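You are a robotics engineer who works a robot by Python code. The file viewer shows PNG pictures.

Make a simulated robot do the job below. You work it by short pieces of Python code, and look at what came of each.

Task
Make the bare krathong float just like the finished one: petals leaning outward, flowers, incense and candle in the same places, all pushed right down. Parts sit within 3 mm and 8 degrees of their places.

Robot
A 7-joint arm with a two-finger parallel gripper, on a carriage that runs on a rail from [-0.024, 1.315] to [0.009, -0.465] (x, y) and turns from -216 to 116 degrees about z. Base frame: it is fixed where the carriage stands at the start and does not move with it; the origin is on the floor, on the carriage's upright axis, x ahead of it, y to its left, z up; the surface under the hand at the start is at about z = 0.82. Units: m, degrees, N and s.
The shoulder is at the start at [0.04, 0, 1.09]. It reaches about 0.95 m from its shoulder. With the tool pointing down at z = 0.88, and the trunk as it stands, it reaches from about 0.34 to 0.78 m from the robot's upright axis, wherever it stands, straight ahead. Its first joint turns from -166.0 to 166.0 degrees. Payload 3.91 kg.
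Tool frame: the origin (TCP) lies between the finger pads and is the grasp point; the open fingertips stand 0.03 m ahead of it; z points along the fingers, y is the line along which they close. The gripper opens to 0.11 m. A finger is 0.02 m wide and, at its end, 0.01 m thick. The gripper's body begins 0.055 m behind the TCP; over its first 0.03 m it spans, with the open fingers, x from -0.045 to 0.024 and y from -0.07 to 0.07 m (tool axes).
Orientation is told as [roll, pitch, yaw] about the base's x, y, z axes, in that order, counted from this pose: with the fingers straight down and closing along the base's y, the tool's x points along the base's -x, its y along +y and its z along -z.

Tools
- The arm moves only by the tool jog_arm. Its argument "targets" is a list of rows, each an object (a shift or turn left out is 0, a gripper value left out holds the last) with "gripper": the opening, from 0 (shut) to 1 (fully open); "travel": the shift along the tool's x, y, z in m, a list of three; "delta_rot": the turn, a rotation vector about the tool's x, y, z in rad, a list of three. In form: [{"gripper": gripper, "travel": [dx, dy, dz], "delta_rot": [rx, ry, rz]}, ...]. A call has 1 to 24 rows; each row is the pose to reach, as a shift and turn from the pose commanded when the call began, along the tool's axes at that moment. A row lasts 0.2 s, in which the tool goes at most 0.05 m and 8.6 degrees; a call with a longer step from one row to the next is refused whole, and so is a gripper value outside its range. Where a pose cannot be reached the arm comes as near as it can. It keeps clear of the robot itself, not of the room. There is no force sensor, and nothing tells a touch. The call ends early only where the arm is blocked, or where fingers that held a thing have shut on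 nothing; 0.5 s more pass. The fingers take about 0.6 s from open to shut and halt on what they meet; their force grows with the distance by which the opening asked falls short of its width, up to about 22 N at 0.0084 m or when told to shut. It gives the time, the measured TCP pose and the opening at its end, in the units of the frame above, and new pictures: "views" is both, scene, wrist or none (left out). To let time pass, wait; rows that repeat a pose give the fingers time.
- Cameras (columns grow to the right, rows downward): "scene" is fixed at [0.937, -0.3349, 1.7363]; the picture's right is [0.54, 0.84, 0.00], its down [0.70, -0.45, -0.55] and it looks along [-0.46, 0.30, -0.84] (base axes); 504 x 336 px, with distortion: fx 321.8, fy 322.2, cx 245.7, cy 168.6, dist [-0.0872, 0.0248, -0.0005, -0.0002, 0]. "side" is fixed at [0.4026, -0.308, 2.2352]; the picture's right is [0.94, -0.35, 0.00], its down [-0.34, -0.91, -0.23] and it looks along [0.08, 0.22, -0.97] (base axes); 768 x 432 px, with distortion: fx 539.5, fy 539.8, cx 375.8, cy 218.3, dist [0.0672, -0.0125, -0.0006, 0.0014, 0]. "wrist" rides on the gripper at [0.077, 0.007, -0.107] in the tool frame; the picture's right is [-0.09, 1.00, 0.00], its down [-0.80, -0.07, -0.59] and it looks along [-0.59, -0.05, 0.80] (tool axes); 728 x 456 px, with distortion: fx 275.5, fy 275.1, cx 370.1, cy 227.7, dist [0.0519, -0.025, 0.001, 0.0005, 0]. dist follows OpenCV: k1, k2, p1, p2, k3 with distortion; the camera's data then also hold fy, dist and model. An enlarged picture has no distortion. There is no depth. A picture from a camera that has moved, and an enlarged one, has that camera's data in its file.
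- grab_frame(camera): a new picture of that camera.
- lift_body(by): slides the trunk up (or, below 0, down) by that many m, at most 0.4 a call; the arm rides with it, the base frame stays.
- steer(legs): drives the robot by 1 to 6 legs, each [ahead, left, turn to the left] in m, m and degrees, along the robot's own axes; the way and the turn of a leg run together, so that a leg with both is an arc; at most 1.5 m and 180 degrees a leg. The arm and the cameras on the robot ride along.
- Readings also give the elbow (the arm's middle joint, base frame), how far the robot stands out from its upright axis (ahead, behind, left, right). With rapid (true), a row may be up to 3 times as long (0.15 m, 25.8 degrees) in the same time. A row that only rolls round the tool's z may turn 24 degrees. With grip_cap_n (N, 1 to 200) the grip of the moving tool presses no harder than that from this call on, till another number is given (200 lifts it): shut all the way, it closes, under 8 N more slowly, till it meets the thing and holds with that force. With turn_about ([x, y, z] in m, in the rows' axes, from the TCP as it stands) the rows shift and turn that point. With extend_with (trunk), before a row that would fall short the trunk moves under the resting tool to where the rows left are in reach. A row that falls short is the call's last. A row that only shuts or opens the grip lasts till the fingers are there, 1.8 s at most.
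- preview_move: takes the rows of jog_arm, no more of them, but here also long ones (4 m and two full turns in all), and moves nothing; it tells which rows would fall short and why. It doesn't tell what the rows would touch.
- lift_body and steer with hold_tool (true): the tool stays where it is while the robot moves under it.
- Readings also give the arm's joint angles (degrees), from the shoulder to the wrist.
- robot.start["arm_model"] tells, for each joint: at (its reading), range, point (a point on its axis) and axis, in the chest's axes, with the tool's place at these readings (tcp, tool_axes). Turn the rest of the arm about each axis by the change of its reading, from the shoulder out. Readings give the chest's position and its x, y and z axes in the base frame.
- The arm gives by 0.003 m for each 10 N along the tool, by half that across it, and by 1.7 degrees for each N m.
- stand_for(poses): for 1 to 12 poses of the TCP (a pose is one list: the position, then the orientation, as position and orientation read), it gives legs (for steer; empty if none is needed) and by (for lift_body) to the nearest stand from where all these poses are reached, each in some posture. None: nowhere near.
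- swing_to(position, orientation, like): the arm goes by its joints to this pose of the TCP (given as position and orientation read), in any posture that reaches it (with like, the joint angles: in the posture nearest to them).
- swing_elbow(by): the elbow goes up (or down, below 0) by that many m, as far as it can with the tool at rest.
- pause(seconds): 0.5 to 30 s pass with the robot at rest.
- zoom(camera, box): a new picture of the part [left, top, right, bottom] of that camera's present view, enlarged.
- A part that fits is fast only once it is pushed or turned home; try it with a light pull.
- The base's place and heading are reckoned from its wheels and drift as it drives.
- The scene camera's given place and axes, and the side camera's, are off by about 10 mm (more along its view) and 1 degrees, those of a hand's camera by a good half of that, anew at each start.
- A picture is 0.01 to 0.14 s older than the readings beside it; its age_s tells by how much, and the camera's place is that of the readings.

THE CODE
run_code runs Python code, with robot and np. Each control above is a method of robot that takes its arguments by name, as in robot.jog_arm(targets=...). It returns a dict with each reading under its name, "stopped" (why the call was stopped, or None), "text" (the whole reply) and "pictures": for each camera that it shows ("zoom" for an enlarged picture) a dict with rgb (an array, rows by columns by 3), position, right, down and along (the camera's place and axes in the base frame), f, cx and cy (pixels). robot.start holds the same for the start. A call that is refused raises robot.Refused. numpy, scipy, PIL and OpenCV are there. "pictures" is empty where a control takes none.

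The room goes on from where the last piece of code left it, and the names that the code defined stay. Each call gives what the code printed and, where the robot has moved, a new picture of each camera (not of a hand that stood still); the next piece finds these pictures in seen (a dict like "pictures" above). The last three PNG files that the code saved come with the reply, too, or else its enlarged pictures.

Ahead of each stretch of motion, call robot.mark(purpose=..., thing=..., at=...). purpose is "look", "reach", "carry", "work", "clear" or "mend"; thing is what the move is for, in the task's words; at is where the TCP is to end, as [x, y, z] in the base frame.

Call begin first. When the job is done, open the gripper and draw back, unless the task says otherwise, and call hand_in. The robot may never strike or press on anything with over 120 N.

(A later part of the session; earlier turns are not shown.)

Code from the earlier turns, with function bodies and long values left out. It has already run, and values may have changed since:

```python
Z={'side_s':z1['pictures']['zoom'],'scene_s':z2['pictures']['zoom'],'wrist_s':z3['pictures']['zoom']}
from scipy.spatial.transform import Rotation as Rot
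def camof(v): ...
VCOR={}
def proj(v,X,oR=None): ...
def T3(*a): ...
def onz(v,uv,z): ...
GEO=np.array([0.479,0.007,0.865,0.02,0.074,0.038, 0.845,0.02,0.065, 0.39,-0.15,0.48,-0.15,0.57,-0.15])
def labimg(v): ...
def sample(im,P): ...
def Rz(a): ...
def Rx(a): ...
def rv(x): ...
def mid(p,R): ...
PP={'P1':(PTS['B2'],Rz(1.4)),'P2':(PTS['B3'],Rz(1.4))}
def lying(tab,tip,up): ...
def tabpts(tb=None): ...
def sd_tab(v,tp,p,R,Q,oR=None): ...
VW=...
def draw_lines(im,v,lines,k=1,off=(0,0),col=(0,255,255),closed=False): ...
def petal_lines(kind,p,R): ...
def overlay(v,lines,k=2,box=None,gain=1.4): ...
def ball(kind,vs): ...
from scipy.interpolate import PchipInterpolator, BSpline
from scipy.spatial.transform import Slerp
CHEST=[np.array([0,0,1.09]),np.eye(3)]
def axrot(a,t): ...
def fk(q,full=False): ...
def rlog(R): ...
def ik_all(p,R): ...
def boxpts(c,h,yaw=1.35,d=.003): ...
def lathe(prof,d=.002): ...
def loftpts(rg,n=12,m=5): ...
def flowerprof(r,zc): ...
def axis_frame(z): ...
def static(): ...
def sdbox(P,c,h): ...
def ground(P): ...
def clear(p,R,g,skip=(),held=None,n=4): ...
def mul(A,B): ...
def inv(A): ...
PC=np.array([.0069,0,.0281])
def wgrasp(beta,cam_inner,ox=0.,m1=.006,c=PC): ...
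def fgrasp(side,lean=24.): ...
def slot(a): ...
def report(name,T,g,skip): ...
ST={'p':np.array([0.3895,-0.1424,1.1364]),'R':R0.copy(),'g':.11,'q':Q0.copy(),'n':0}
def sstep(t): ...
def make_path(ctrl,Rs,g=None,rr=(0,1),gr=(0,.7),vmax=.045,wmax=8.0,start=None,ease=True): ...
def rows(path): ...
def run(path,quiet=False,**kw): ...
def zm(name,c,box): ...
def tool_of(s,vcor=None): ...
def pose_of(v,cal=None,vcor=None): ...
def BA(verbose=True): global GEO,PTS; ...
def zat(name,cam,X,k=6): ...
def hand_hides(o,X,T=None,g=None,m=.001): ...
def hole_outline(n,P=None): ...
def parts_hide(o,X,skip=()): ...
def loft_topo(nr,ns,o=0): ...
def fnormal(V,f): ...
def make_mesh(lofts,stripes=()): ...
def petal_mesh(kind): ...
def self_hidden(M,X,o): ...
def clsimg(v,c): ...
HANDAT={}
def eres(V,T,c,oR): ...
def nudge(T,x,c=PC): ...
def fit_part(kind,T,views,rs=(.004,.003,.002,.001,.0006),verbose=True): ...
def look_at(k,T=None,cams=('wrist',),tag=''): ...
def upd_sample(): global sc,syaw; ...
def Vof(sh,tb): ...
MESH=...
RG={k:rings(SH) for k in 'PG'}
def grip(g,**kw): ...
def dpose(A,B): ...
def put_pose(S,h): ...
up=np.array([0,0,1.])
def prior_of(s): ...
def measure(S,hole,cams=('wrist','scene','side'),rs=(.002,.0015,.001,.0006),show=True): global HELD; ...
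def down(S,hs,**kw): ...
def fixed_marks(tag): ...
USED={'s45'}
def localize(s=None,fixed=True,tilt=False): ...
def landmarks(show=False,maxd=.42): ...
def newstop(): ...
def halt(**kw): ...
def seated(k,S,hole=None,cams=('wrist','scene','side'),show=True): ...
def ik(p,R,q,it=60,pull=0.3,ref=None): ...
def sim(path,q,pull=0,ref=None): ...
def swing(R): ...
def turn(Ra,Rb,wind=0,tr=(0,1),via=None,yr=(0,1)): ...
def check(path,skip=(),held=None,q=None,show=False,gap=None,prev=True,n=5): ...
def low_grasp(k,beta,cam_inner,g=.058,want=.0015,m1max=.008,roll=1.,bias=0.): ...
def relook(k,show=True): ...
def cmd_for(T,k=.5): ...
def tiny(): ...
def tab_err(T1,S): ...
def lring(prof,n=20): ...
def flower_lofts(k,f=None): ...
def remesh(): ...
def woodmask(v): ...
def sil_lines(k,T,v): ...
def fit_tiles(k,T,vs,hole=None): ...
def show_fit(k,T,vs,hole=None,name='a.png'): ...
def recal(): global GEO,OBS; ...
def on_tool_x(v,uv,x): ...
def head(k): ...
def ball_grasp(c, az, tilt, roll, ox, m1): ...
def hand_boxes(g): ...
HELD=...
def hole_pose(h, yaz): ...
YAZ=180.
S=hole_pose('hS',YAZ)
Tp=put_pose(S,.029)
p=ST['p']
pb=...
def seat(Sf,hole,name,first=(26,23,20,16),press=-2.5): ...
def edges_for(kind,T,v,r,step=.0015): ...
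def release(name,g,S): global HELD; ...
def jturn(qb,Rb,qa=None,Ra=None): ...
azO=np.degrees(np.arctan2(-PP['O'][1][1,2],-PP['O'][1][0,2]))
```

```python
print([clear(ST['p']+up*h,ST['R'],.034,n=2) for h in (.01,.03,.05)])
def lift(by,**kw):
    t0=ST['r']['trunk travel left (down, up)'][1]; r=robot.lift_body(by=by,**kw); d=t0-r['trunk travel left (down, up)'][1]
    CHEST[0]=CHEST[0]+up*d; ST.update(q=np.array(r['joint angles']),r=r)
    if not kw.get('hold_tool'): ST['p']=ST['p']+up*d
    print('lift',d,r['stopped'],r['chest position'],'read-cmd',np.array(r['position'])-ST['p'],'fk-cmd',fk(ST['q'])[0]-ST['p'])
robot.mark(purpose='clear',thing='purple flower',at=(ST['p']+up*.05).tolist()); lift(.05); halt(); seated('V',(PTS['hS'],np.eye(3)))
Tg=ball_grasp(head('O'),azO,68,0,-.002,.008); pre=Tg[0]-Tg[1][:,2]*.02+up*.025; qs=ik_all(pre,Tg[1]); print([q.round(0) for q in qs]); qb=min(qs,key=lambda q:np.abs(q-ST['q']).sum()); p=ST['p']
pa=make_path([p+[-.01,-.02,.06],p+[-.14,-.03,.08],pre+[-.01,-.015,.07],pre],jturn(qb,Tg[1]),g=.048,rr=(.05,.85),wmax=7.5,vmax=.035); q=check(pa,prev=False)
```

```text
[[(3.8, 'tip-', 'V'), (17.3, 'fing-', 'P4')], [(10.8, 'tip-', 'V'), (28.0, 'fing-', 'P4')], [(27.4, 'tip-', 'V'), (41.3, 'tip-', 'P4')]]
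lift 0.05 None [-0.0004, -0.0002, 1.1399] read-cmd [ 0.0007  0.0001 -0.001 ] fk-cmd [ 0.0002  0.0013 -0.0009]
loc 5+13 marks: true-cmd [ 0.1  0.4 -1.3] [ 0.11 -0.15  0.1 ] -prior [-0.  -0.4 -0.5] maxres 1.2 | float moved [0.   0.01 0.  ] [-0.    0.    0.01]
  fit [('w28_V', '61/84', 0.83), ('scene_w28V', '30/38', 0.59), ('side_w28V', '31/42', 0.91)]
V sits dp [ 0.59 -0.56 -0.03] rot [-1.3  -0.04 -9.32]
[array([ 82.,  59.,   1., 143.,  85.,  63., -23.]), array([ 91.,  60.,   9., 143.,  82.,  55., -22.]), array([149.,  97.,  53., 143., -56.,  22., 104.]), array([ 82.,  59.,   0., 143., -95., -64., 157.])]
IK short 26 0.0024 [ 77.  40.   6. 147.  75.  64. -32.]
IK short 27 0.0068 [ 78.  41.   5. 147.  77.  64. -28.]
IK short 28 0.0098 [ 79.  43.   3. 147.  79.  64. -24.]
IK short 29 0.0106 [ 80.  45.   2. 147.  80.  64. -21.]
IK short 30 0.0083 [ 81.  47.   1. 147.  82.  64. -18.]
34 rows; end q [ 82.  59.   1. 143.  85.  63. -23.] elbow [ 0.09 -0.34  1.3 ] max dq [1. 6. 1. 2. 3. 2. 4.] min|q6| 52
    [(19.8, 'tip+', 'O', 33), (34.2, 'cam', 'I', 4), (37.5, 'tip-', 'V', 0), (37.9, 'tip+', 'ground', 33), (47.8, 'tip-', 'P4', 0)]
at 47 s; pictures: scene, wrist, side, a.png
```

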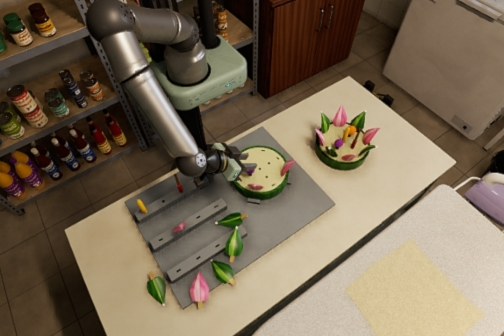

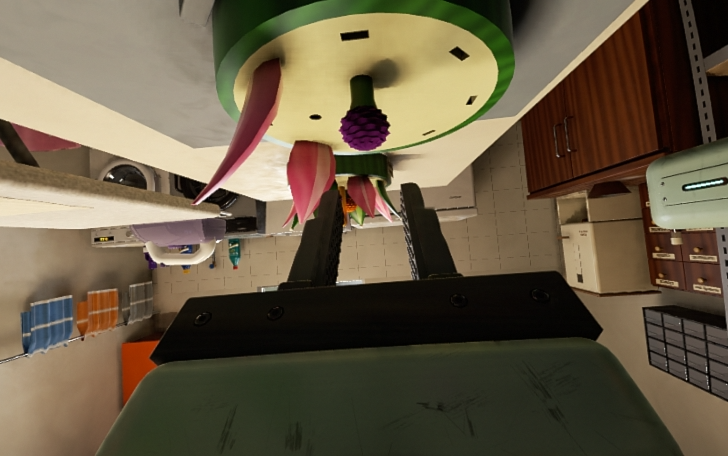

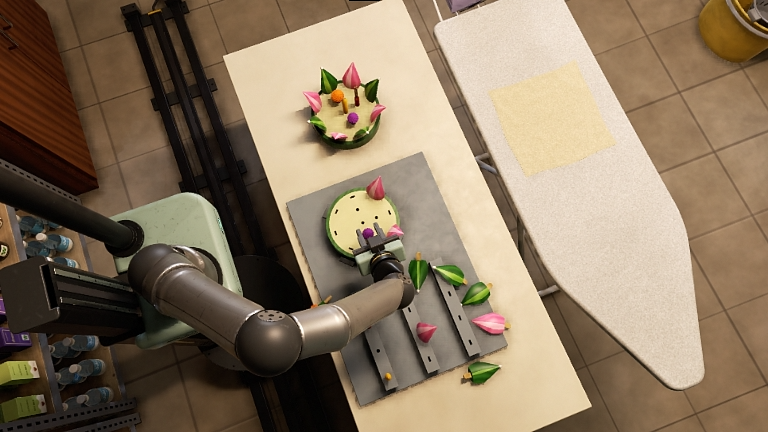

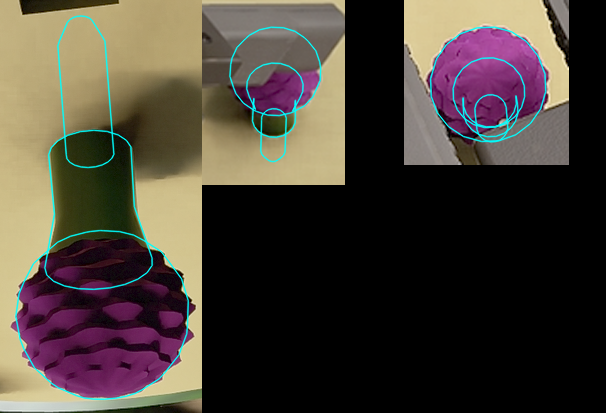

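```python
def make_path(ctrl,Rs,g=None,rr=(0,1),gr=(0,.7),vmax=.045,wmax=8.0,start=None,ease=True,soft=.5):
    p0,Ra,g0=start or (ST['p'],ST['R'],ST['g'])
    C=np.array([p0]+list(ctrl)); k=min(3,len(C)-1); kn=np.r_[[0]*k,np.linspace(0,1,len(C)-k+1),[1]*k]
    u=np.linspace(0,1,401); P=BSpline(kn,C,k)(u); s=np.r_[0,np.cumsum(np.linalg.norm(np.diff(P,axis=0),axis=1))]
    if s[-1]>1e-6: P=np.array([np.interp(u,s/s[-1],P[:,i]) for i in range(3)]).T
    RR=Rot.from_matrix(np.array([Ra]+list(Rs))); a=np.r_[0,np.cumsum((RR[1:]*RR[:-1].inv()).magnitude()+1e-9)]
    t=np.clip((u-rr[0])/(rr[1]-rr[0]),0,1); t=(1-soft)*t+soft*sstep(t); SL=Slerp(a/a[-1],RR); ST['lastrot']=np.degrees(a[-1])
    c=np.r_[0,np.cumsum(((s[-1]/400/vmax)**4+(np.degrees(a[-1])*np.diff(t)/wmax)**4)**.25+1e-9)]
    for N in range(1,200):
        w=np.minimum(1,np.minimum((np.arange(N)+.8)/2.2,(N-np.arange(N)-.4)/2.6)) if ease else np.ones(N)
        if w.sum()>=c[-1]: break
    uu=np.interp(np.cumsum(w)/w.sum(),c/c[-1],u); g=g0 if g is None else g
    return [(np.array([np.interp(x,u,P[:,i]) for i in range(3)]),SL(np.clip(np.interp(x,u,t),0,1)).as_matrix(),g0+(g-g0)*np.clip((x-gr[0])/(gr[1]-gr[0]),0,1)) for x in uu]
PP['V']=(PTS['hS'].copy(),np.eye(3))
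Tg=ball_grasp(head('O'),azO,76,0,-.001,.008); pre=Tg[0]-Tg[1][:,2]*.032+up*.008; qb=min(ik_all(pre,Tg[1]),key=lambda q:np.abs(q-ST['q']).sum()); p=ST['p']; print(clear(*Tg,.046))
pa=make_path([p+[-.03,-.01,.04],p+[-.16,-.07,.07],pre+[-.005,-.045,.06],pre],jturn(qb,Tg[1]),g=.048,rr=(0,1),wmax=8.55,vmax=.045,soft=0); print(ST['lastrot']); q=check(pa,prev=False,show=False)
H=('O',mul(inv(Tg),PP['O'])); HELD=H
for yaz in (180,205,235):
    S=hole_pose('hN',yaz); Tp=put_pose(S,.029); print(yaz,Tp[1][:,2],clear(*put_pose(S,0),.042,['O']))
    qb=min(ik_all(*Tp),key=lambda x:np.abs(x-q).sum())
    pb=make_path([Tg[0]+[.005,0,.05],Tg[0]+[.09,.06,.14],Tp[0]+[-.01,-.01,.06],Tp[0]],jturn(qb,Tp[1],q,Tg[1]),rr=(.08,.95),start=(*Tg,.032),soft=.3); check(pb,['O'],H,q,prev=False)
HELD=None
```

```text
[(5.2, 'tip+', 'ground'), (5.2, 'tip-', 'ground'), (7.1, 'tip+', 'O'), (12.2, 'fing+', 'ground')]
215.68730398607693
28 rows; end q [ 83.  67.  -2. 137.  79.  72. -25.] elbow [ 0.08 -0.36  1.25] max dq [2. 3. 2. 2. 4. 1. 5.] min|q6| 52
    [(19.1, 'cam', 'I', 3), (19.4, 'tip+', 'O', 27), (29.6, 'tip-', 'V', 0), (35.5, 'tip+', 'ground', 27), (44.6, 'tip-', 'P4', 0)]
180 [-0.      0.3768 -0.9263] [(18.1, 'tip-', 'P1'), (18.8, 'tip-', 'float'), (50.5, 'fing-', 'V'), (59.1, 'tip+', 'ground')]
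32 rows; end q [  29.   36.   30.  120.   10.   30. -103.] elbow [ 0.27 -0.11  1.43] max dq [3. 4. 4. 2. 6. 3. 4.] min|q6| 30
    [(7.1, 'HELD', 'float', 31), (15.8, 'HELD', 'ground', 0), (21.1, 'tip+', 'ground', 0), (34.2, 'tip-', 'P1', 31), (41.5, 'HELD', 'P1', 31)]
205 [-0.1592  0.3415 -0.9263] [(17.3, 'tip-', 'P1'), (18.8, 'tip+', 'float'), (32.4, 'cam', 'P4'), (41.2, 'fing+', 'V')]
35 rows; end q [  30.   41.   33.  113.   -2.   42. -115.] elbow [ 0.29 -0.12  1.41] max dq [3. 4. 4. 2. 6. 2. 4.] min|q6| 42
    [(7.1, 'HELD', 'float', 34), (15.4, 'HELD', 'ground', 0), (20.8, 'tip+', 'ground', 0), (33.6, 'tip-', 'P1', 34), (41.7, 'HELD', 'P1', 34)]
235 [-0.3086  0.2161 -0.9263] [(16.9, 'tip-', 'P1'), (18.8, 'tip+', 'float'), (28.2, 'fing+', 'V'), (43.3, 'cam', 'P4')]
37 rows; end q [  29.   46.   39.  106.  -16.   55. -129.] elbow [ 0.31 -0.12  1.38] max dq [3. 4. 4. 2. 6. 2. 4.] min|q6| 55
    [(7.1, 'HELD', 'float', 36), (15.9, 'HELD', 'ground', 0), (21.2, 'tip+', 'ground', 0), (31.2, 'tip-', 'P1', 36), (34.3, 'body', 'I', 16)]
at 47 s; pictures: none, as the robot has not moved
```

```python
p=ST['p']; qb=min(ik_all(pre,Tg[1]),key=lambda q:np.abs(q-ST['q']).sum())
pa=make_path([p+[-.015,-.005,.06],p+[-.16,-.07,.08],pre+[-.005,-.045,.06],pre],jturn(qb,Tg[1]),g=.048,rr=(0.02,.98),wmax=10.3,vmax=.045,soft=0); q=check(pa,prev=True)
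robot.mark(purpose='reach',thing='orange flower',at=Tg[0].tolist())
run(pa,rapid=True); halt(); relook('O')
```

```text
24 rows; end q [ 83.  67.  -2. 137.  79.  72. -25.] elbow [ 0.08 -0.36  1.25] max dq [2. 4. 3. 3. 4. 2. 6.] min|q6| 52
    [(19.4, 'tip+', 'O', 23), (33.5, 'cam', 'I', 3), (35.5, 'tip+', 'ground', 23), (36.0, 'tip-', 'V', 0), (48.6, 'tip-', 'P4', 0)]
    would fall short: row 20, 21, 22, 23, 24 (row 20: the arm would meet the robot's body; short by 0.004 m and 82.0 degrees; another posture of the arm reaches the last pose; with extend_with the robot looks for a place from which the rows are in reach)
t 51.9 read-cmd mm [-1.7  1.6  0.4] deg [ 0.04 -0.09  0.04] fk-cmd [-1.   1.5  0.1] gap 0.0463 q [ 84.  68.  -2. 137.  79.  72. -25.] trunk 0.005
loc 2+18 marks: true-cmd [-1.2  0.6 -0.6] [ 0.06 -0.1  -0.06] -prior [-0.1 -0.7 -0.5] maxres 1.7 | float moved [ 0. -0. -0.] [-0.   -0.   -0.01]
  fit [('side_4', '112/120', 0.91), ('scene_4', '126/139', 0.57), ('w0_5', '83/98', 0.56), ('w21_O', '81/140', 0.91), ('w29_O', '88/123', 0.8)]
O moved dp [-0.09 -0.02 -0.05] rot [0.09 0.21 1.5 ]
at 52 s; pictures: scene, wrist, side, a.png
```

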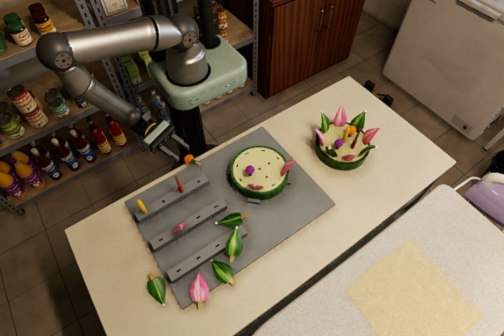

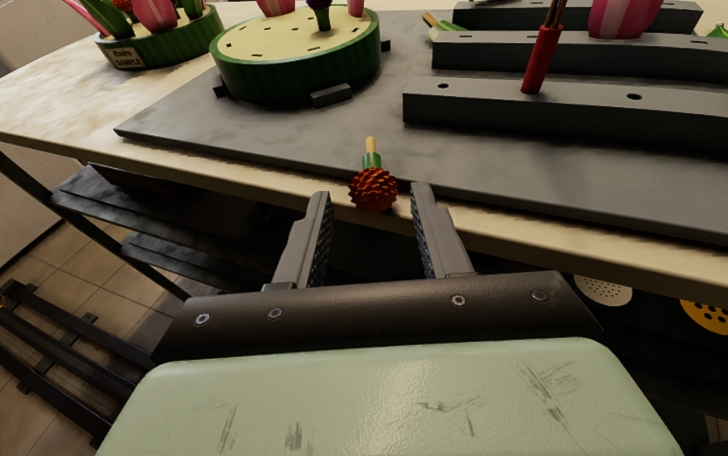

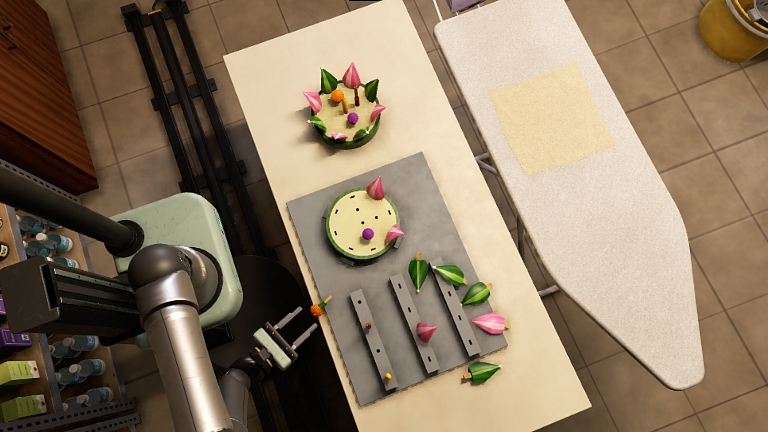

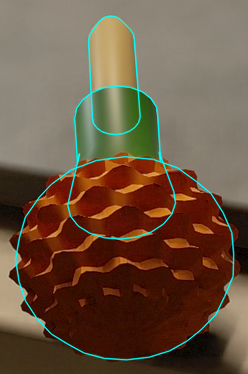

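```python
def rows(path):
    out=[]; last=np.zeros(3)
    for p,R,g in path:
        w=rlog(ST['R'].T@R); n=np.linalg.norm(w)
        if n>1e-6:
            w2=w*(1-2*np.pi/n)
            if np.linalg.norm(w2-last)<np.linalg.norm(w-last): w=w2
        last=w; out.append({'gripper':float(np.clip(g/.11,0,1)),'travel':(ST['R'].T@(p-ST['p'])).tolist(),'delta_rot':w.tolist()})
    return out
Tg=ball_grasp(head('O'),azO,76,0,-.001,.008); T=cmd_for(Tg)
run(make_path([T[0]],[T[1]],g=.041,vmax=.014)); halt(); hc=mul(inv(tool_of(ST['s'])),(head('O'),np.eye(3)))[0]; print('head in tool',hc)
grip(0.); halt(); HELD=('O',mul(inv(tool_of(ST['s'])),PP['O'])); T1=measure(None,None,rs=(.004,.003,.002,.001,.001)); print('head in tool',HELD[1][0]+HELD[1][1][:,2]*.0304,HELD[1][1][:,2])
p=ST['p']
for yaz in (320,345,10):
    S=hole_pose('hN',yaz); Tp=put_pose(S,.029); print(yaz,Tp[1][:,2],clear(*put_pose(S,0),.042,['O']))
    pb=make_path([p+[.005,0,.045],p+[.12,.04,.11],Tp[0]+[-.02,-.02,.07],Tp[0]],turn(ST['R'],Tp[1]),rr=(.08,.95),soft=.3); check(pb,['O'],HELD,prev=False,gap=.03)
```

```text
t 53.5 read-cmd mm [-0.7  1.  -1.2] deg [ 0.05 -0.15  0.01] fk-cmd [-0.8  1.4 -1.1] gap 0.0402 q [ 81.  71.   2. 136.  84.  70. -27.] trunk 0.005
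loc 2+18 marks: true-cmd [-0.8  1.  -1.5] [ 0.05 -0.19 -0.  ] -prior [ 0.1  0.  -0.3] maxres 0.7 | float moved [ 0. -0. -0.] [-0. -0. -0.]
head in tool [0.0001 0.0008 0.0216]
t 54.1 read-cmd mm [-0.7  1.  -1.2] deg [ 0.05 -0.15  0.01] fk-cmd [-0.8  1.4 -1.1] gap 0.0292 q [ 81.  71.   2. 136.  84.  70. -27.] trunk 0.005
loc 2+18 marks: true-cmd [-0.8  1.1 -1.5] [ 0.05 -0.19 -0.  ] -prior [ 0.1  0.  -0.3] maxres 0.7 | float moved [ 0.  0. -0.] [-0.  0.  0.]
  fit [('w31_O', '79/96', 0.72), ('scene_w31O', '100/110', 0.57), ('side_w31O', '98/107', 0.94)]
in-hand change dp [-0.56 -0.62 -0.12] rot [ 0.48 -0.22 -4.85]
head in tool [0.0009 0.     0.0214] [-0.3731 -0.0104 -0.9277]
320 [-0.2472 -0.2796 -0.9277] [(18.8, 'tip+', 'float'), (34.9, 'tip+', 'P1'), (35.0, 'tip+', 'V'), (59.0, 'tip+', 'ground')]
IK short 3 0.0315 [ 69.  47.   9. 147. 107.  56. -27.]
IK short 4 0.0545 [ 63.  39.  12. 147. 116.  49. -25.]
IK short 5 0.063 [ 56.  32.  14. 147. 124.  41. -23.]
IK short 6 0.0549 [ 50.  26.  17. 147. 131.  31. -20.]
IK short 7 0.0309 [ 43.  22.  19. 147. 135.  20. -17.]
17 rows; end q [ 10.  43.  31. 106. 143. -62.  -8.] elbow [ 0.32 -0.03  1.4 ] max dq [ 7.  8.  5.  7.  9. 13.  3.] min|q6| 5
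    [(7.1, 'HELD', 'float', 16), (16.1, 'HELD', 'ground', 0), (19.3, 'HELD', 'V', 11), (20.4, 'tip-', 'ground', 0), (37.7, 'HELD', 'rackA', 1)]
345 [-0.1059 -0.3579 -0.9277] [(18.8, 'tip+', 'float'), (24.1, 'fing+', 'P1'), (46.8, 'tip+', 'V'), (56.6, 'cam', 'sample')]
IK short 3 0.0302 [ 70.  49.   9. 147. 107.  58. -33.]
IK short 4 0.0573 [ 64.  42.  11. 147. 116.  53. -35.]
IK short 5 0.0741 [ 58.  35.  13. 147. 125.  47. -36.]
IK short 6 0.078 [ 51.  29.  15. 147. 134.  39. -36.]
IK short 7 0.0677 [ 44.  24.  16. 147. 142.  30. -38.]
IK short 8 0.0442 [ 36.  20.  16. 147. 150.  21. -41.]
IK short 9 0.0098 [ 25.  17.  12. 147. 159.  11. -46.]
18 rows; end q [-23.  36.  -8. 112. 161. -46. -45.] elbow [0.28 0.09 1.42] max dq [17.  7. 12.  7.  9. 10.  5.] min|q6| 2
    [(7.1, 'HELD', 'float', 17), (16.1, 'HELD', 'ground', 0), (19.1, 'HELD', 'V', 11), (20.4, 'tip-', 'ground', 0), (37.9, 'HELD', 'rackA', 1)]
10 [ 0.0553 -0.3691 -0.9277] [(17.2, 'tip+', 'P1'), (18.8, 'tip+', 'float'), (49.4, 'tip-', 'V'), (52.9, 'cam', 'sample')]
IK short 3 0.0255 [ 71.  51.   9. 147. 106.  60. -38.]
IK short 4 0.0537 [ 66.  44.  11. 147. 115.  56. -42.]
IK short 5 0.075 [ 61.  38.  13. 147. 123.  52. -46.]
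IK short 6 0.0876 [ 54.  32.  14. 147. 132.  47. -49.]
IK short 7 0.0896 [ 48.  27.  15. 147. 140.  40. -52.]
IK short 8 0.0803 [ 40.  23.  15. 147. 149.  32. -56.]
IK short 9 0.0602 [ 31.  19.  14. 147. 158.  24. -62.]
IK short 10 0.031 [ 15.  17.   3. 147. 164.  17. -66.]
IK short 11 0.0016 [ -8.  16. -14. 146. 164.   9. -63.]
19 rows; end q [-36.  35. -22. 118. 163. -33. -68.] elbow [0.25 0.13 1.43] max dq [23.  6. 18.  6.  9.  9.  6.] min|q6| 0
    [(7.1, 'HELD', 'float', 18), (16.6, 'HELD', 'ground', 0), (19.9, 'HELD', 'V', 12), (20.9, 'tip-', 'ground', 0), (32.9, 'tip+', 'P1', 18)]
at 54 s; pictures: scene, wrist, side, a.png
```

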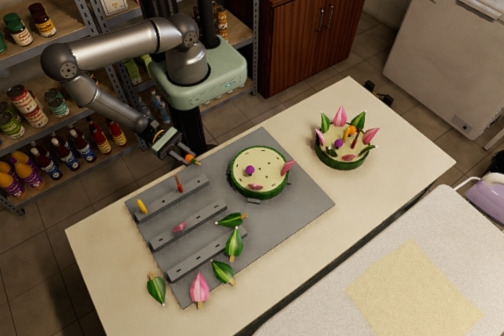

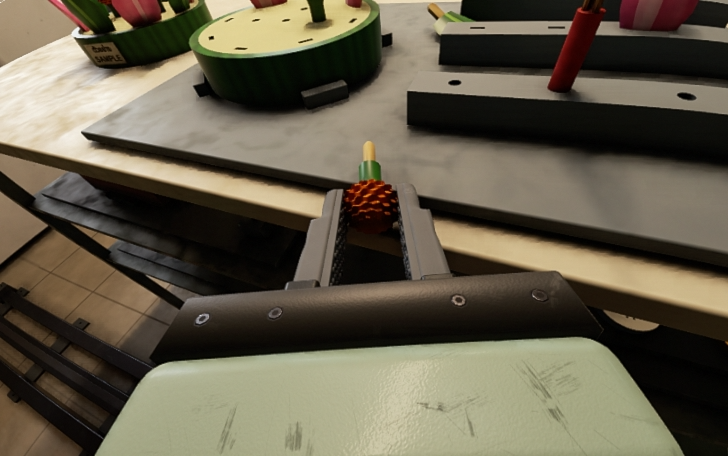

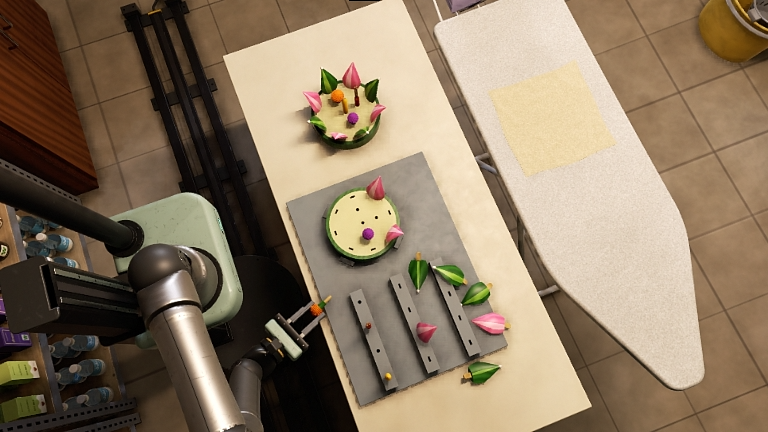

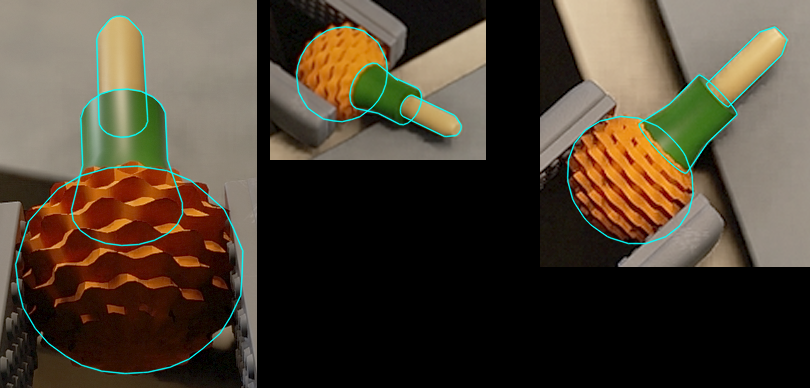

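```python
def jpath(Tb,qb=None,h=.05,g=None,gr=(.2,.8),start=None,qa=None,d0=None,d1=None,a0=.03,a1=.03,vmax=.045,wmax=8.4,qmax=12.,qbump=None,side=None):
    p0,Ra,g0=start or (ST['p'],ST['R'],ST['g']); qa=ST['q'] if qa is None else qa; g=g0 if g is None else g
    if qb is None: qb=min([q for q in ik_all(*Tb) if q[5]>0],key=lambda x:np.abs(x-qa).sum()+3*abs(x[2]))
    d0=up if d0 is None else d0; d1=up if d1 is None else d1; A,B=fk(qa),fk(qb); ea=rlog(Ra@A[1].T); eb=rlog(Tb[1]@B[1].T)
    def at(u):
        t=u**3*(10-15*u+6*u*u); q=qa+(qb-qa)*t+(0 if qbump is None else np.array(qbump)*4*t*(1-t)); p,R=fk(q)
        p=p+(p0-A[0])*(1-t)+(Tb[0]-B[0])*t+(up*h+(0 if side is None else np.array(side)))*4*t*(1-t)+d0*a0*9.48*u*(1-u)**3+d1*a1*9.48*u**3*(1-u)
        return p,rv(ea*(1-t)+eb*t)@R,q,t
    u=np.linspace(0,1,161); D=[at(x) for x in u]
    c=np.r_[0,np.cumsum([((np.linalg.norm(a[0]-b[0])/vmax)**6+(np.degrees(np.linalg.norm(rlog(a[1].T@b[1])))/wmax)**6+(np.abs(a[2]-b[2]).max()/qmax)**6)**(1/6)+1e-9 for a,b in zip(D[:-1],D[1:])])]
    for N in range(1,200):
        w=np.minimum(1,np.minimum((np.arange(N)+.8)/2.4,(N-np.arange(N)-.5)/3.2))
        if w.sum()>=c[-1]: break
    return [(d[0],d[1],g0+(g-g0)*np.clip((d[3]-gr[0])/(gr[1]-gr[0]),0,1)) for d in map(at,np.interp(np.cumsum(w)/w.sum(),c/c[-1],u))]
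for yaz in (180,230,280,320,350):
    S=hole_pose('hN',yaz); Tp=put_pose(S,.029); print(yaz,clear(*put_pose(S,0),.042,['O'],n=2))
    pb=jpath(Tp,h=.03,a0=.025); check(pb,['O'],HELD,prev=False,gap=.03)
```

```text
180 [(16.9, 'tip-', 'P1'), (18.7, 'tip+', 'float')]
31 rows; end q [  28.   35.   28.  120.   12.   29. -105.] elbow [ 0.27 -0.1   1.43] max dq [2. 3. 1. 2. 3. 3. 3.] min|q6| 29
    [(7.1, 'HELD', 'float', 30), (16.6, 'HELD', 'ground', 0), (19.7, 'tip-', 'ground', 0), (25.1, 'tip-', 'V', 24), (33.3, 'tip-', 'float', 18)]
230 [(16.9, 'tip-', 'P1'), (18.8, 'tip+', 'float')]
35 rows; end q [  28.   44.   37.  108.  -12.   52. -128.] elbow [ 0.3  -0.12  1.39] max dq [2. 3. 1. 2. 3. 2. 3.] min|q6| 52
    [(7.1, 'HELD', 'float', 34), (16.7, 'HELD', 'ground', 0), (19.7, 'tip-', 'ground', 0), (27.6, 'wrist', 'I', 16), (32.4, 'tip-', 'P1', 34)]
280 [(18.8, 'tip+', 'float'), (31.0, 'tip+', 'V')]
Traceback (most recent call last):
  File "code49", line 18, in <module>
    pb=jpath(Tp,h=.03,a0=.025); check(pb,['O'],HELD,prev=False,gap=.03)
  File "code49", line 4, in jpath
    if qb is None: qb=min([q for q in ik_all(*Tb) if q[5]>0],key=lambda x:np.abs(x-qa).sum()+3*abs(x[2]))
                      ~~~^^^^^^^^^^^^^^^^^^^^^^^^^^^^^^^^^^^^^^^^^^^^^^^^^^^^^^^^^^^^^^^^^^^^^^^^^^^^^^^^
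ValueError: min() iterable argument is empty
at 54 s; pictures: none, as the robot has not moved
```

```python
for yaz in (320,345,10,40):
    S=hole_pose('hN',yaz); Tp=put_pose(S,.029); print(yaz,clear(*put_pose(S,0),.042,['O'],n=2))
    pb=jpath(Tp,h=.04,a0=.025); check(pb,['O'],HELD,prev=False,gap=.03)
```

```text
320 [(18.8, 'tip+', 'float'), (34.9, 'tip+', 'P1')]
25 rows; end q [-30.  41. -22. 106.   1.  53. 140.] elbow [0.28 0.12 1.41] max dq [6. 4. 2. 2. 5. 3. 9.] min|q6| 53
    [(7.1, 'HELD', 'float', 24), (16.5, 'HELD', 'ground', 0), (19.7, 'tip+', 'ground', 0), (34.9, 'tip+', 'V', 20), (37.0, 'wrist', 'I', 11)]
345 [(18.8, 'tip+', 'float'), (24.1, 'fing+', 'P1')]
25 rows; end q [-33.  38. -22. 112.  -8.  44. 126.] elbow [0.27 0.13 1.42] max dq [6. 4. 2. 2. 5. 3. 8.] min|q6| 44
    [(7.1, 'HELD', 'float', 24), (16.7, 'HELD', 'ground', 0), (19.9, 'tip+', 'ground', 0), (35.4, 'tip+', 'V', 20), (38.0, 'tip+', 'P1', 24)]
10 [(17.2, 'tip+', 'P1'), (18.8, 'tip+', 'float')]
26 rows; end q [-36.  35. -23. 118. -16.  33. 111.] elbow [0.25 0.13 1.43] max dq [6. 4. 2. 2. 5. 4. 7.] min|q6| 33
    [(7.1, 'HELD', 'float', 25), (16.5, 'HELD', 'ground', 0), (19.7, 'tip+', 'ground', 0), (32.3, 'tip+', 'V', 21), (32.9, 'tip+', 'P1', 25)]
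40 [(17.1, 'tip+', 'P1'), (18.8, 'tip+', 'float')]
27 rows; end q [-39.  32. -26. 126. -24.  18.  90.] elbow [0.23 0.13 1.45] max dq [6. 4. 2. 2. 5. 4. 6.] min|q6| 18
    [(7.1, 'HELD', 'float', 26), (16.5, 'HELD', 'ground', 0), (19.7, 'tip+', 'ground', 0), (28.5, 'tip+', 'V', 22), (29.2, 'HELD', 'V', 23)]
at 54 s; pictures: none, as the robot has not moved
```

```python
def go(path,**kw):
    big=max(max(np.degrees(np.linalg.norm(rlog(a[1].T@b[1])))/8.55,np.linalg.norm(a[0]-b[0])/.0497) for a,b in zip([(ST['p'],ST['R'])]+path[:-1],path))>1
    k=int(np.ceil(len(path)/24)); t=robot.preview_move(targets=rows(path[::-1][::k][::-1]))['text']
    if not t.startswith('every'): raise RuntimeError(t)
    return run(path,**(dict(rapid=True) if big else {}),**kw)
YAZ=335; S=hole_pose('hN',YAZ); Tp=put_pose(S,.029)
pb=jpath(Tp,h=.04,a0=.025,wmax=8.9); check(pb,['O'],HELD,prev=False,gap=.03)
robot.mark(purpose='carry',thing='orange flower',at=put_pose(S,0)[0].tolist())
go(pb); halt(); T1=measure(hole_pose('hN',YAZ),'hN',rs=(.003,.002,.001,.001))
```

```text
24 rows; end q [-32.  39. -21. 109.  -4.  48. 132.] elbow [0.27 0.13 1.41] max dq [6. 4. 2. 2. 5. 3. 9.] min|q6| 48
    [(7.1, 'HELD', 'float', 23), (16.6, 'HELD', 'ground', 0), (19.8, 'tip+', 'ground', 0), (35.7, 'tip+', 'V', 19), (40.9, 'tip+', 'P1', 23)]
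t 59.4 read-cmd mm [0.9 1.1 0.3] deg [-0.06  0.09  0.04] fk-cmd [0.8 0.2 0.5] gap 0.029 q [-32.  39. -21. 109.  -5.  48. 132.] trunk 0.005
loc 2+13 marks: true-cmd [1.7 0.6 0.3] [-0.03  0.09  0.08] -prior [ 1.   0.4 -0.2] maxres 2.4 | float moved [-0.03 -0.   -0.  ] [ 0.   -0.    0.01]
  fit [('w32_O', '76/95', 0.88), ('scene_w32O', '36/51', 0.49), ('side_w32O', '25/35', 0.73)]
in-hand change dp [ 0.24 -0.15 -0.23] rot [ 0.11  0.23 -1.35]
to place dp [-1.2   0.87 29.08] rot [ 0.05  0.15 -1.27] tab end [-1.26  0.89  7.08]
at 59 s; pictures: scene, wrist, side, a.png
```

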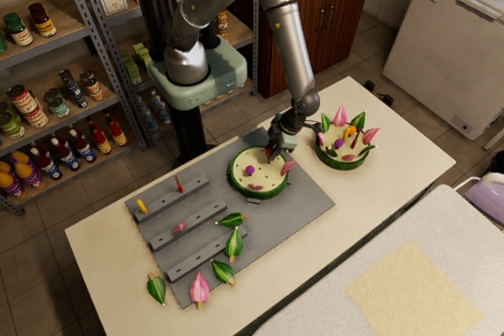

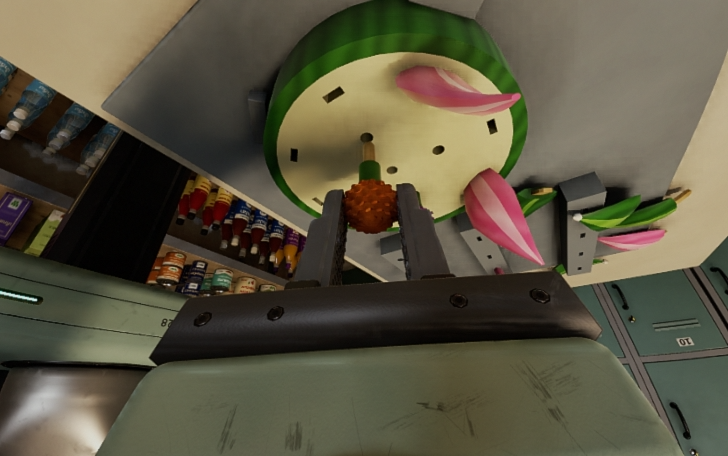

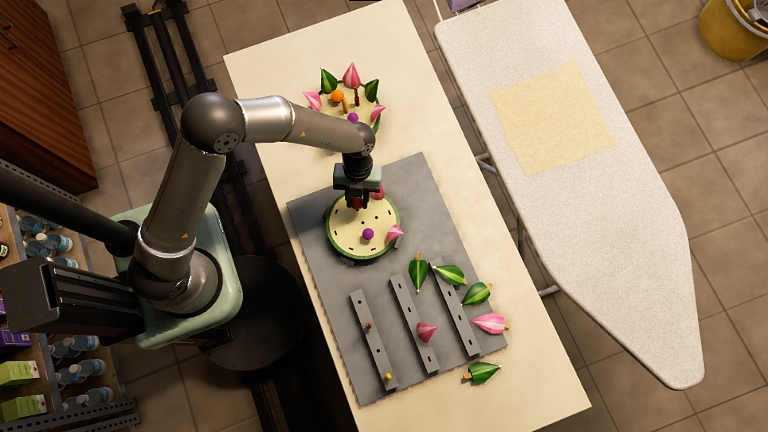

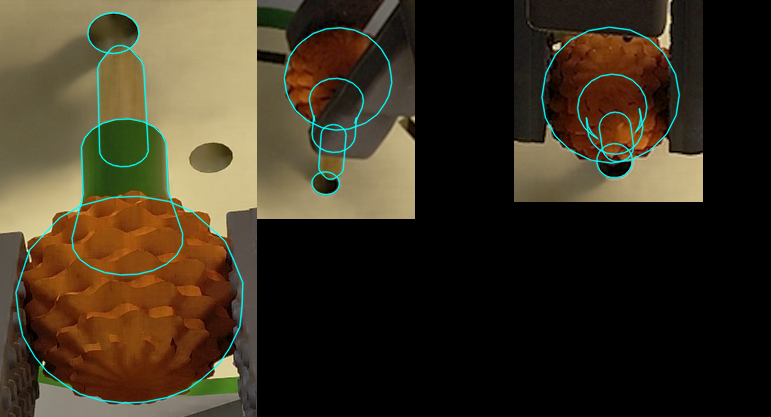

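```python
def cmd_for(T,k=.55):
    s=ST['s']; c=VCOR[s]-prior_of(s)*(1-k); return (T[0]-c[:3],rv(c[3:]).T@T[1])
if seat(lambda:hole_pose('hN',YAZ),'hN','orange flower',press=-3): release('orange flower',.042,hole_pose('hN',YAZ))
for k in ('G1','G2','G3','G4','P2','P3'): PP[k],_=fit_part(k[0],PP[k],VW[k],(.002,.001,.0006),False)
def trial(k,Tg,a,g=.06,d0=None,hh=.03):
    pre=(Tg[0]+up*hh,Tg[1]); pa=jpath(pre,h=.04,g=g,d0=d0); q=check(pa,prev=False,n=3)
    H=(k,mul(inv(Tg),PP[k])); S=slot(a); Tp=mul((S[0]+up*.029,S[1]),inv(H[1])); q=ik(*Tg,q,10,0)[0]
    pb=jpath(Tp,h=.05,start=(*Tg,.05),qa=q); check(pb,[k],H,q,prev=False,n=3); print('    at home',clear(*mul(S,inv(H[1])),.056,[k]))
for beta,ci in ((35,False),(45,False),(25,True)):
    Tg=mul(PP['G2'],wgrasp(beta,ci,0,.006)); print(beta,ci,'tilt %.0f'%np.degrees(np.arccos(-Tg[1][2,2])),clear(*Tg,.06)); trial('G2',Tg,90)
```

```text
t 60.7 read-cmd mm [ 0.5 -0.1  0.2] deg [ 0.04 -0.09  0.19] fk-cmd [ 0.4  0.9 -0.1] gap 0.029 q [-32.  41. -21. 109.  -4.  47. 132.] trunk 0.005
loc 2+13 marks: true-cmd [ 0.8  0.8 -0.1] [ 0.04 -0.05  0.25] -prior [ 0.6  0.1 -0.1] maxres 1.4 | float moved [ 0.01  0.01 -0.  ] [0.   0.   0.01]
  fit [('w33_O', '65/79', 0.7), ('scene_w33O', '26/36', 0.62), ('side_w33O', '25/36', 0.67)]
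in-hand change dp [ 0.03  0.05 -0.04] rot [-0.1  -0.12 -3.34]
to place dp [ 0.1  -0.57 15.79] rot [-0.06 -0.02 -3.14] tab end [ 0.11 -0.59 -6.21]
t 61.8 read-cmd mm [-0.9  2.6  2.8] deg [-0.18 -0.02 -0.02] fk-cmd [0.3 1.4 2.3] gap 0.029 q [-32.  42. -21. 110.  -5.  44. 130.] trunk 0.005
loc 3+13 marks: true-cmd [0.2 1.  2.7] [-0.09 -0.02  0.07] -prior [ 0.3 -0.7  0.2] maxres 1.8 | float moved [ 0.01  0.03 -0.  ] [ 0.   -0.   -0.01]
  fit [('w34_O', '53/66', 0.75), ('scene_w34O', '29/34', 0.61), ('side_w34O', '21/36', 1.17)]
in-hand change dp [0.12 0.17 0.08] rot [ 0.2  -0.74 -1.58]
to place dp [ 0.19 -0.49 -0.09] rot [ 0.28 -0.83  1.68] tab end [  0.5   -0.38 -22.09]
t 62.9 read-cmd mm [-0.3  0.3 -0.7] deg [-0.18 -0.02 -0.02] fk-cmd [-0.3  1.8 -1.8] gap 0.0419 q [-32.  42. -21. 110.  -5.  44. 131.] trunk 0.005
loc 3+13 marks: true-cmd [ 0.1  1.3 -1.8] [-0.13 -0.04  0.09] -prior [ 0.7 -0.2 -0.1] maxres 1.8 | float moved [-0.02 -0.   -0.  ] [0. 0. 0.]
  fit [('w35_O', '79/108', 0.95), ('scene_w35O', '43/49', 0.78), ('side_w35O', '36/62', 1.29)]
O sits dp [ 0.16 -0.54 -0.07] rot [ 0.3  -0.11  0.09]
35 False tilt 21 [(3.5, 'tip-', 'rackC'), (4.0, 'tip+', 'G2'), (10.1, 'tip+', 'ground'), (12.9, 'cam', 'P4')]
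14 rows; end q [  7.  54.  -5.  81. -23.  42.  42.] elbow [ 0.37 -0.04  1.33] max dq [4. 3. 2. 3. 2. 3. 9.] min|q6| 42
    [(4.8, 'tip-', 'O', 0), (16.5, 'tip+', 'G2', 13), (18.1, 'tip-', 'P4', 6)]
14 rows; end q [ 24.  38.  23. 119.  38.  35.  51.] elbow [ 0.29 -0.09  1.42] max dq [2. 4. 3. 4. 7. 4. 2.] min|q6| 35
    [(0.5, 'HELD', 'P4', 5), (6.1, 'HELD', 'O', 10), (7.3, 'HELD', 'float', 13)]
    at home [(0.1, 'tip+', 'P1'), (17.3, 'tip-', 'float'), (20.8, 'fing-', 'O'), (50.8, 'box', 'V')]
45 False tilt 16 [(4.0, 'tip+', 'G2'), (4.7, 'tip-', 'rackC'), (11.6, 'tip+', 'ground'), (30.7, 'tip-', 'ground')]
14 rows; end q [ 11.  58.  -2.  71. -17.  56.  35.] elbow [ 0.38 -0.07  1.31] max dq [4. 3. 2. 4. 1. 3. 9.] min|q6| 44
    [(4.9, 'tip-', 'O', 0), (17.8, 'tip+', 'G2', 13), (22.3, 'tip-', 'P4', 6)]
14 rows; end q [ 29.  43.  25. 118.  45.  41.  40.] elbow [ 0.29 -0.12  1.4 ] max dq [2. 4. 3. 5. 7. 4. 2.] min|q6| 41
    [(0.4, 'HELD', 'P4', 6), (7.3, 'HELD', 'float', 13), (9.4, 'HELD', 'O', 10)]
    at home [(0.1, 'tip+', 'P1'), (16.6, 'tip+', 'float'), (17.5, 'fing-', 'O'), (31.0, 'box', 'V')]
25 True tilt 28 [(1.9, 'tip+', 'rackC'), (4.0, 'tip-', 'G2'), (8.8, 'tip-', 'ground'), (27.9, 'tip+', 'ground')]
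34 rows; end q [  22.   53.   19.   90.  -66.   43. -106.] elbow [ 0.35 -0.11  1.34] max dq [2. 2. 2. 1. 2. 2. 8.] min|q6| 43
    [(4.7, 'tip+', 'P4', 19), (5.0, 'tip-', 'O', 0), (15.4, 'tip-', 'G2', 33)]
15 rows; end q [ 36.  42.  44. 120.  -7.  28. -85.] elbow [ 0.28 -0.14  1.4 ] max dq [2. 3. 4. 3. 7. 6. 3.] min|q6| 28
    [(0.3, 'HELD', 'P4', 6), (5.3, 'HELD', 'O', 10), (6.7, 'tip-', 'P4', 5)]
    at home [(-0.1, 'tip-', 'P1'), (18.3, 'tip-', 'float'), (23.8, 'fing+', 'O'), (58.5, 'tip+', 'ground')]
at 63 s; pictures: scene, wrist, side, a.png
```

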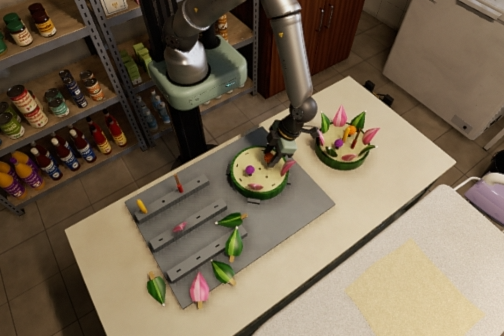

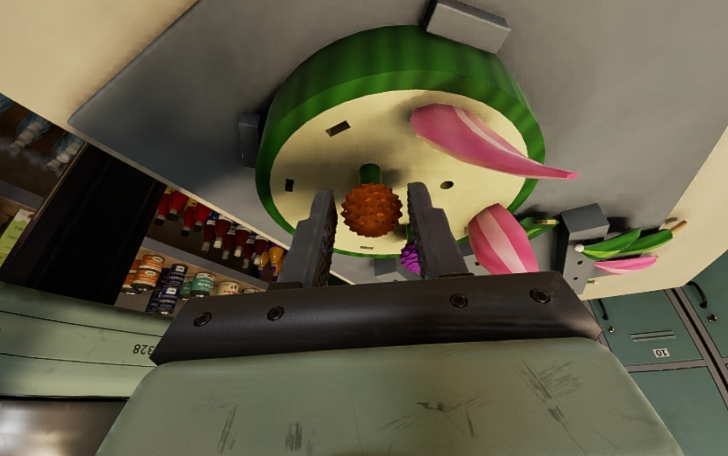

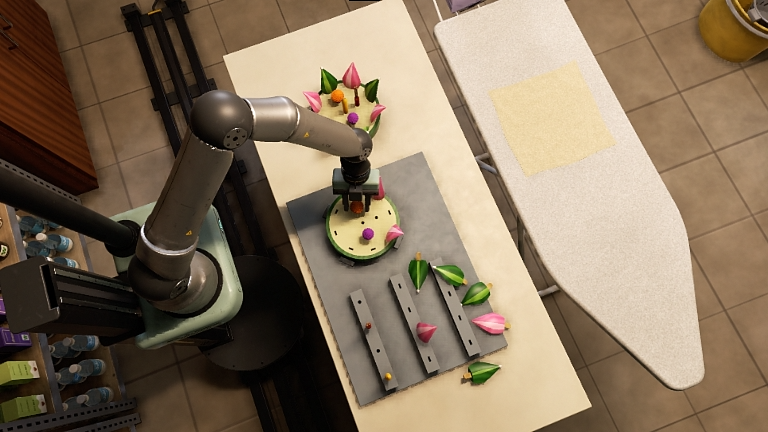

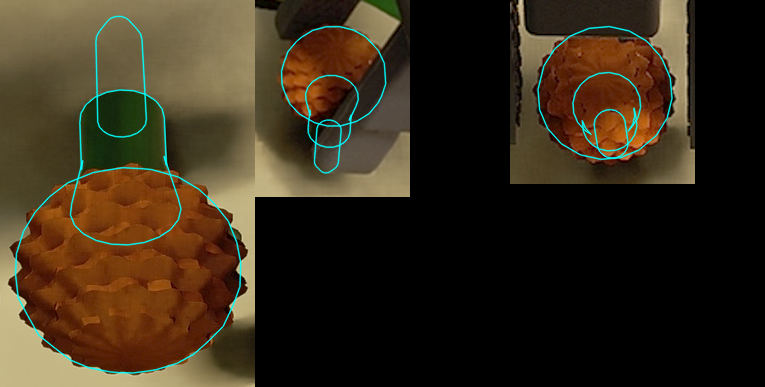

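```python
GG=wgrasp(45,False,-.002,.005); Tg=mul(PP['G2'],GG); print(clear(*Tg,.059)); pre=(Tg[0]-Tg[1][:,2]*.028,Tg[1])
pa=jpath(pre,h=.055,g=.061,d0=-ST['R'][:,2],d1=-Tg[1][:,2],a0=.035); check(pa,prev=False)
robot.mark(purpose='reach',thing='green petal leaning on the rack',at=Tg[0].tolist())
go(pa); halt(); relook('G2')
```

```text
[(3.5, 'tip-', 'G2'), (5.4, 'tip-', 'rackC'), (12.6, 'tip+', 'ground'), (31.4, 'tip-', 'ground')]
14 rows; end q [ 10.  59.  -2.  71. -16.  56.  35.] elbow [ 0.38 -0.06  1.31] max dq [ 4.  3.  2.  4.  1.  4. 10.] min|q6| 44
    [(5.3, 'tip-', 'O', 0), (20.9, 'tip+', 'G2', 13), (27.0, 'tip+', 'P1', 0), (27.8, 'tip+', 'rackC', 13), (31.8, 'tip+', 'float', 0)]
t 66.1 read-cmd mm [-0.5 -1.1 -1.7] deg [ 0.11 -0.03  0.06] fk-cmd [ 0.3 -1.  -2.9] gap 0.0621 q [  9.  59.  -4.  70. -15.  56.  35.] trunk 0.005
loc 2+4 marks: true-cmd [ 0.4 -1.1 -2.6] [ 0.1  -0.04  0.04] -prior [ 0.2  0.1 -0.1] maxres 0.6 | float moved [ 0.02 -0.04 -0.  ] [-0.   -0.   -0.01]
  fit [('side_1', '242/244', 0.44), ('scene_1', '247/249', 0.53), ('w0_1', '186/187', 0.5), ('w1_G2', '238/247', 0.79), ('w21_G2', '104/199', 1.88), ('w36_G2', '54/218', 2.29)]
G2 moved dp [ 0.01 -0.04 -0.  ] rot [-0.19 -0.15 -0.02]
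at 66 s; pictures: scene, wrist, side, a.png
```

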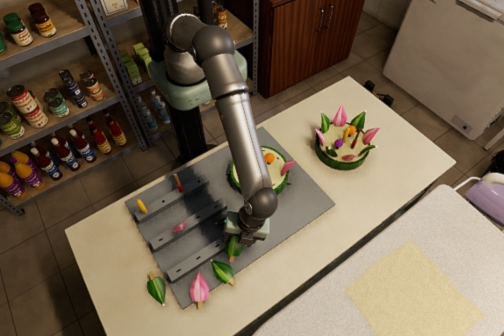

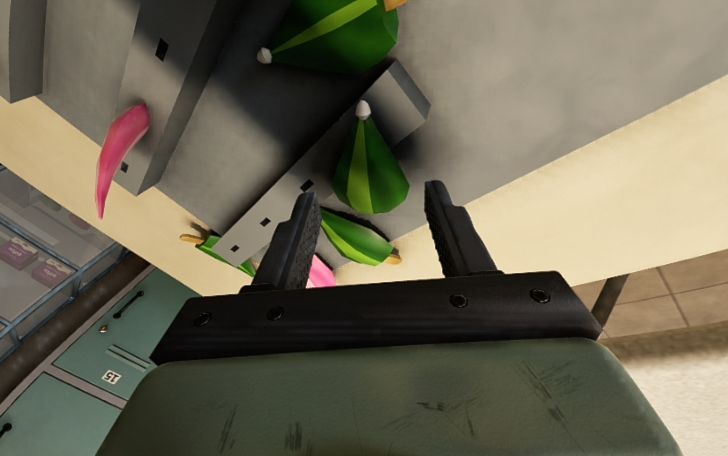

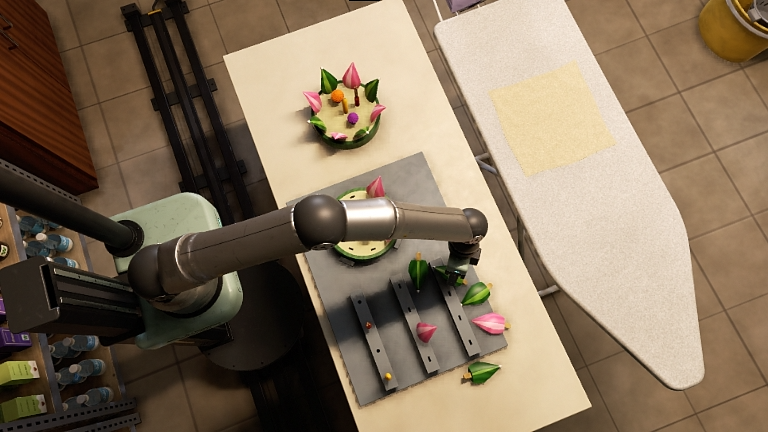

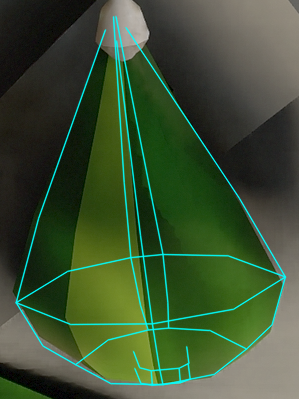

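```python
def pick(k,Tg,g=None,vmax=.014,cams=('wrist','scene','side')):
    global HELD
    T=cmd_for(Tg); run(make_path([T[0]],[T[1]],g=g,vmax=vmax)); A=fk(ST['q']); c=mul(inv(A),mul(PP[k],(PC,np.eye(3))))[0]; print('vertex mid in tool',c)
    if abs(c[0])>.0085 or c[2]>.0285: halt(); raise RuntimeError('pad margin')
    grip(0.); halt(); H=mul(inv(tool_of(ST['s'])),PP[k]); c=H[0]+H[1]@PC; HELD=(k,(H[0]-[0,c[1],0],H[1])); measure(None,None,cams,rs=(.004,.003,.002,.001,.0006))
    print('vertices in tool',((HELD[1][0]+RG['P'][2,[2,7]]@HELD[1][1].T)*1000).round(1).ravel(),'axis',HELD[1][1][:,2])
T1,_=fit_part('G',PP['G2'],['w36_G2']+look_at('G2',cams=('scene','side'))); print(dpose(T1,PP['G2']))
if np.linalg.norm(T1[0]-PP['G2'][0])<.003: PP['G2']=T1
pick('G2',mul(PP['G2'],GG),g=.058)
```

```text
fit [('w36_G2', '194/219', 0.92), ('scene_w36G2', '166/174', 0.53), ('side_w36G2', '85/106', 0.92)]
dp [ 0.26  0.62 -0.25] rot [-1.18  0.63 -4.55]
t 67.4 read-cmd mm [-0.7  1.9 -3.1] deg [-0.15  0.07 -0.14] fk-cmd [ 0.3  2.  -1.9] gap 0.0583 q [ 11.  59.  -3.  74. -13.  49.  35.] trunk 0.005
vertex mid in tool [-0.0036 -0.0019  0.0251]
t 68.2 read-cmd mm [-0.6  1.8 -3.2] deg [-0.15  0.07 -0.14] fk-cmd [-0.4  1.  -3. ] gap 0.0507 q [ 11.  60.  -3.  74. -13.  49.  35.] trunk 0.005
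loc 3+6 marks: true-cmd [ 0.1  1.3 -2.9] [-0.17  0.14 -0.15] -prior [0.4 0.1 0.2] maxres 1.1 | float moved [ 0.04  0.03 -0.  ] [-0.    0.    0.03]
  fit [('w37_G2', '151/178', 0.3), ('scene_w37G2', '116/136', 0.5), ('side_w37G2', '35/45', 0.92)]
in-hand change dp [-0.62  0.25 -0.03] rot [-0.22  0.04 -1.56]
vertices in tool [ -3.6 -26.   24.2  -4.3  25.7  22.8] axis [ 0.7078 -0.0093 -0.7064]
at 68 s; pictures: scene, wrist, side, a.png
```

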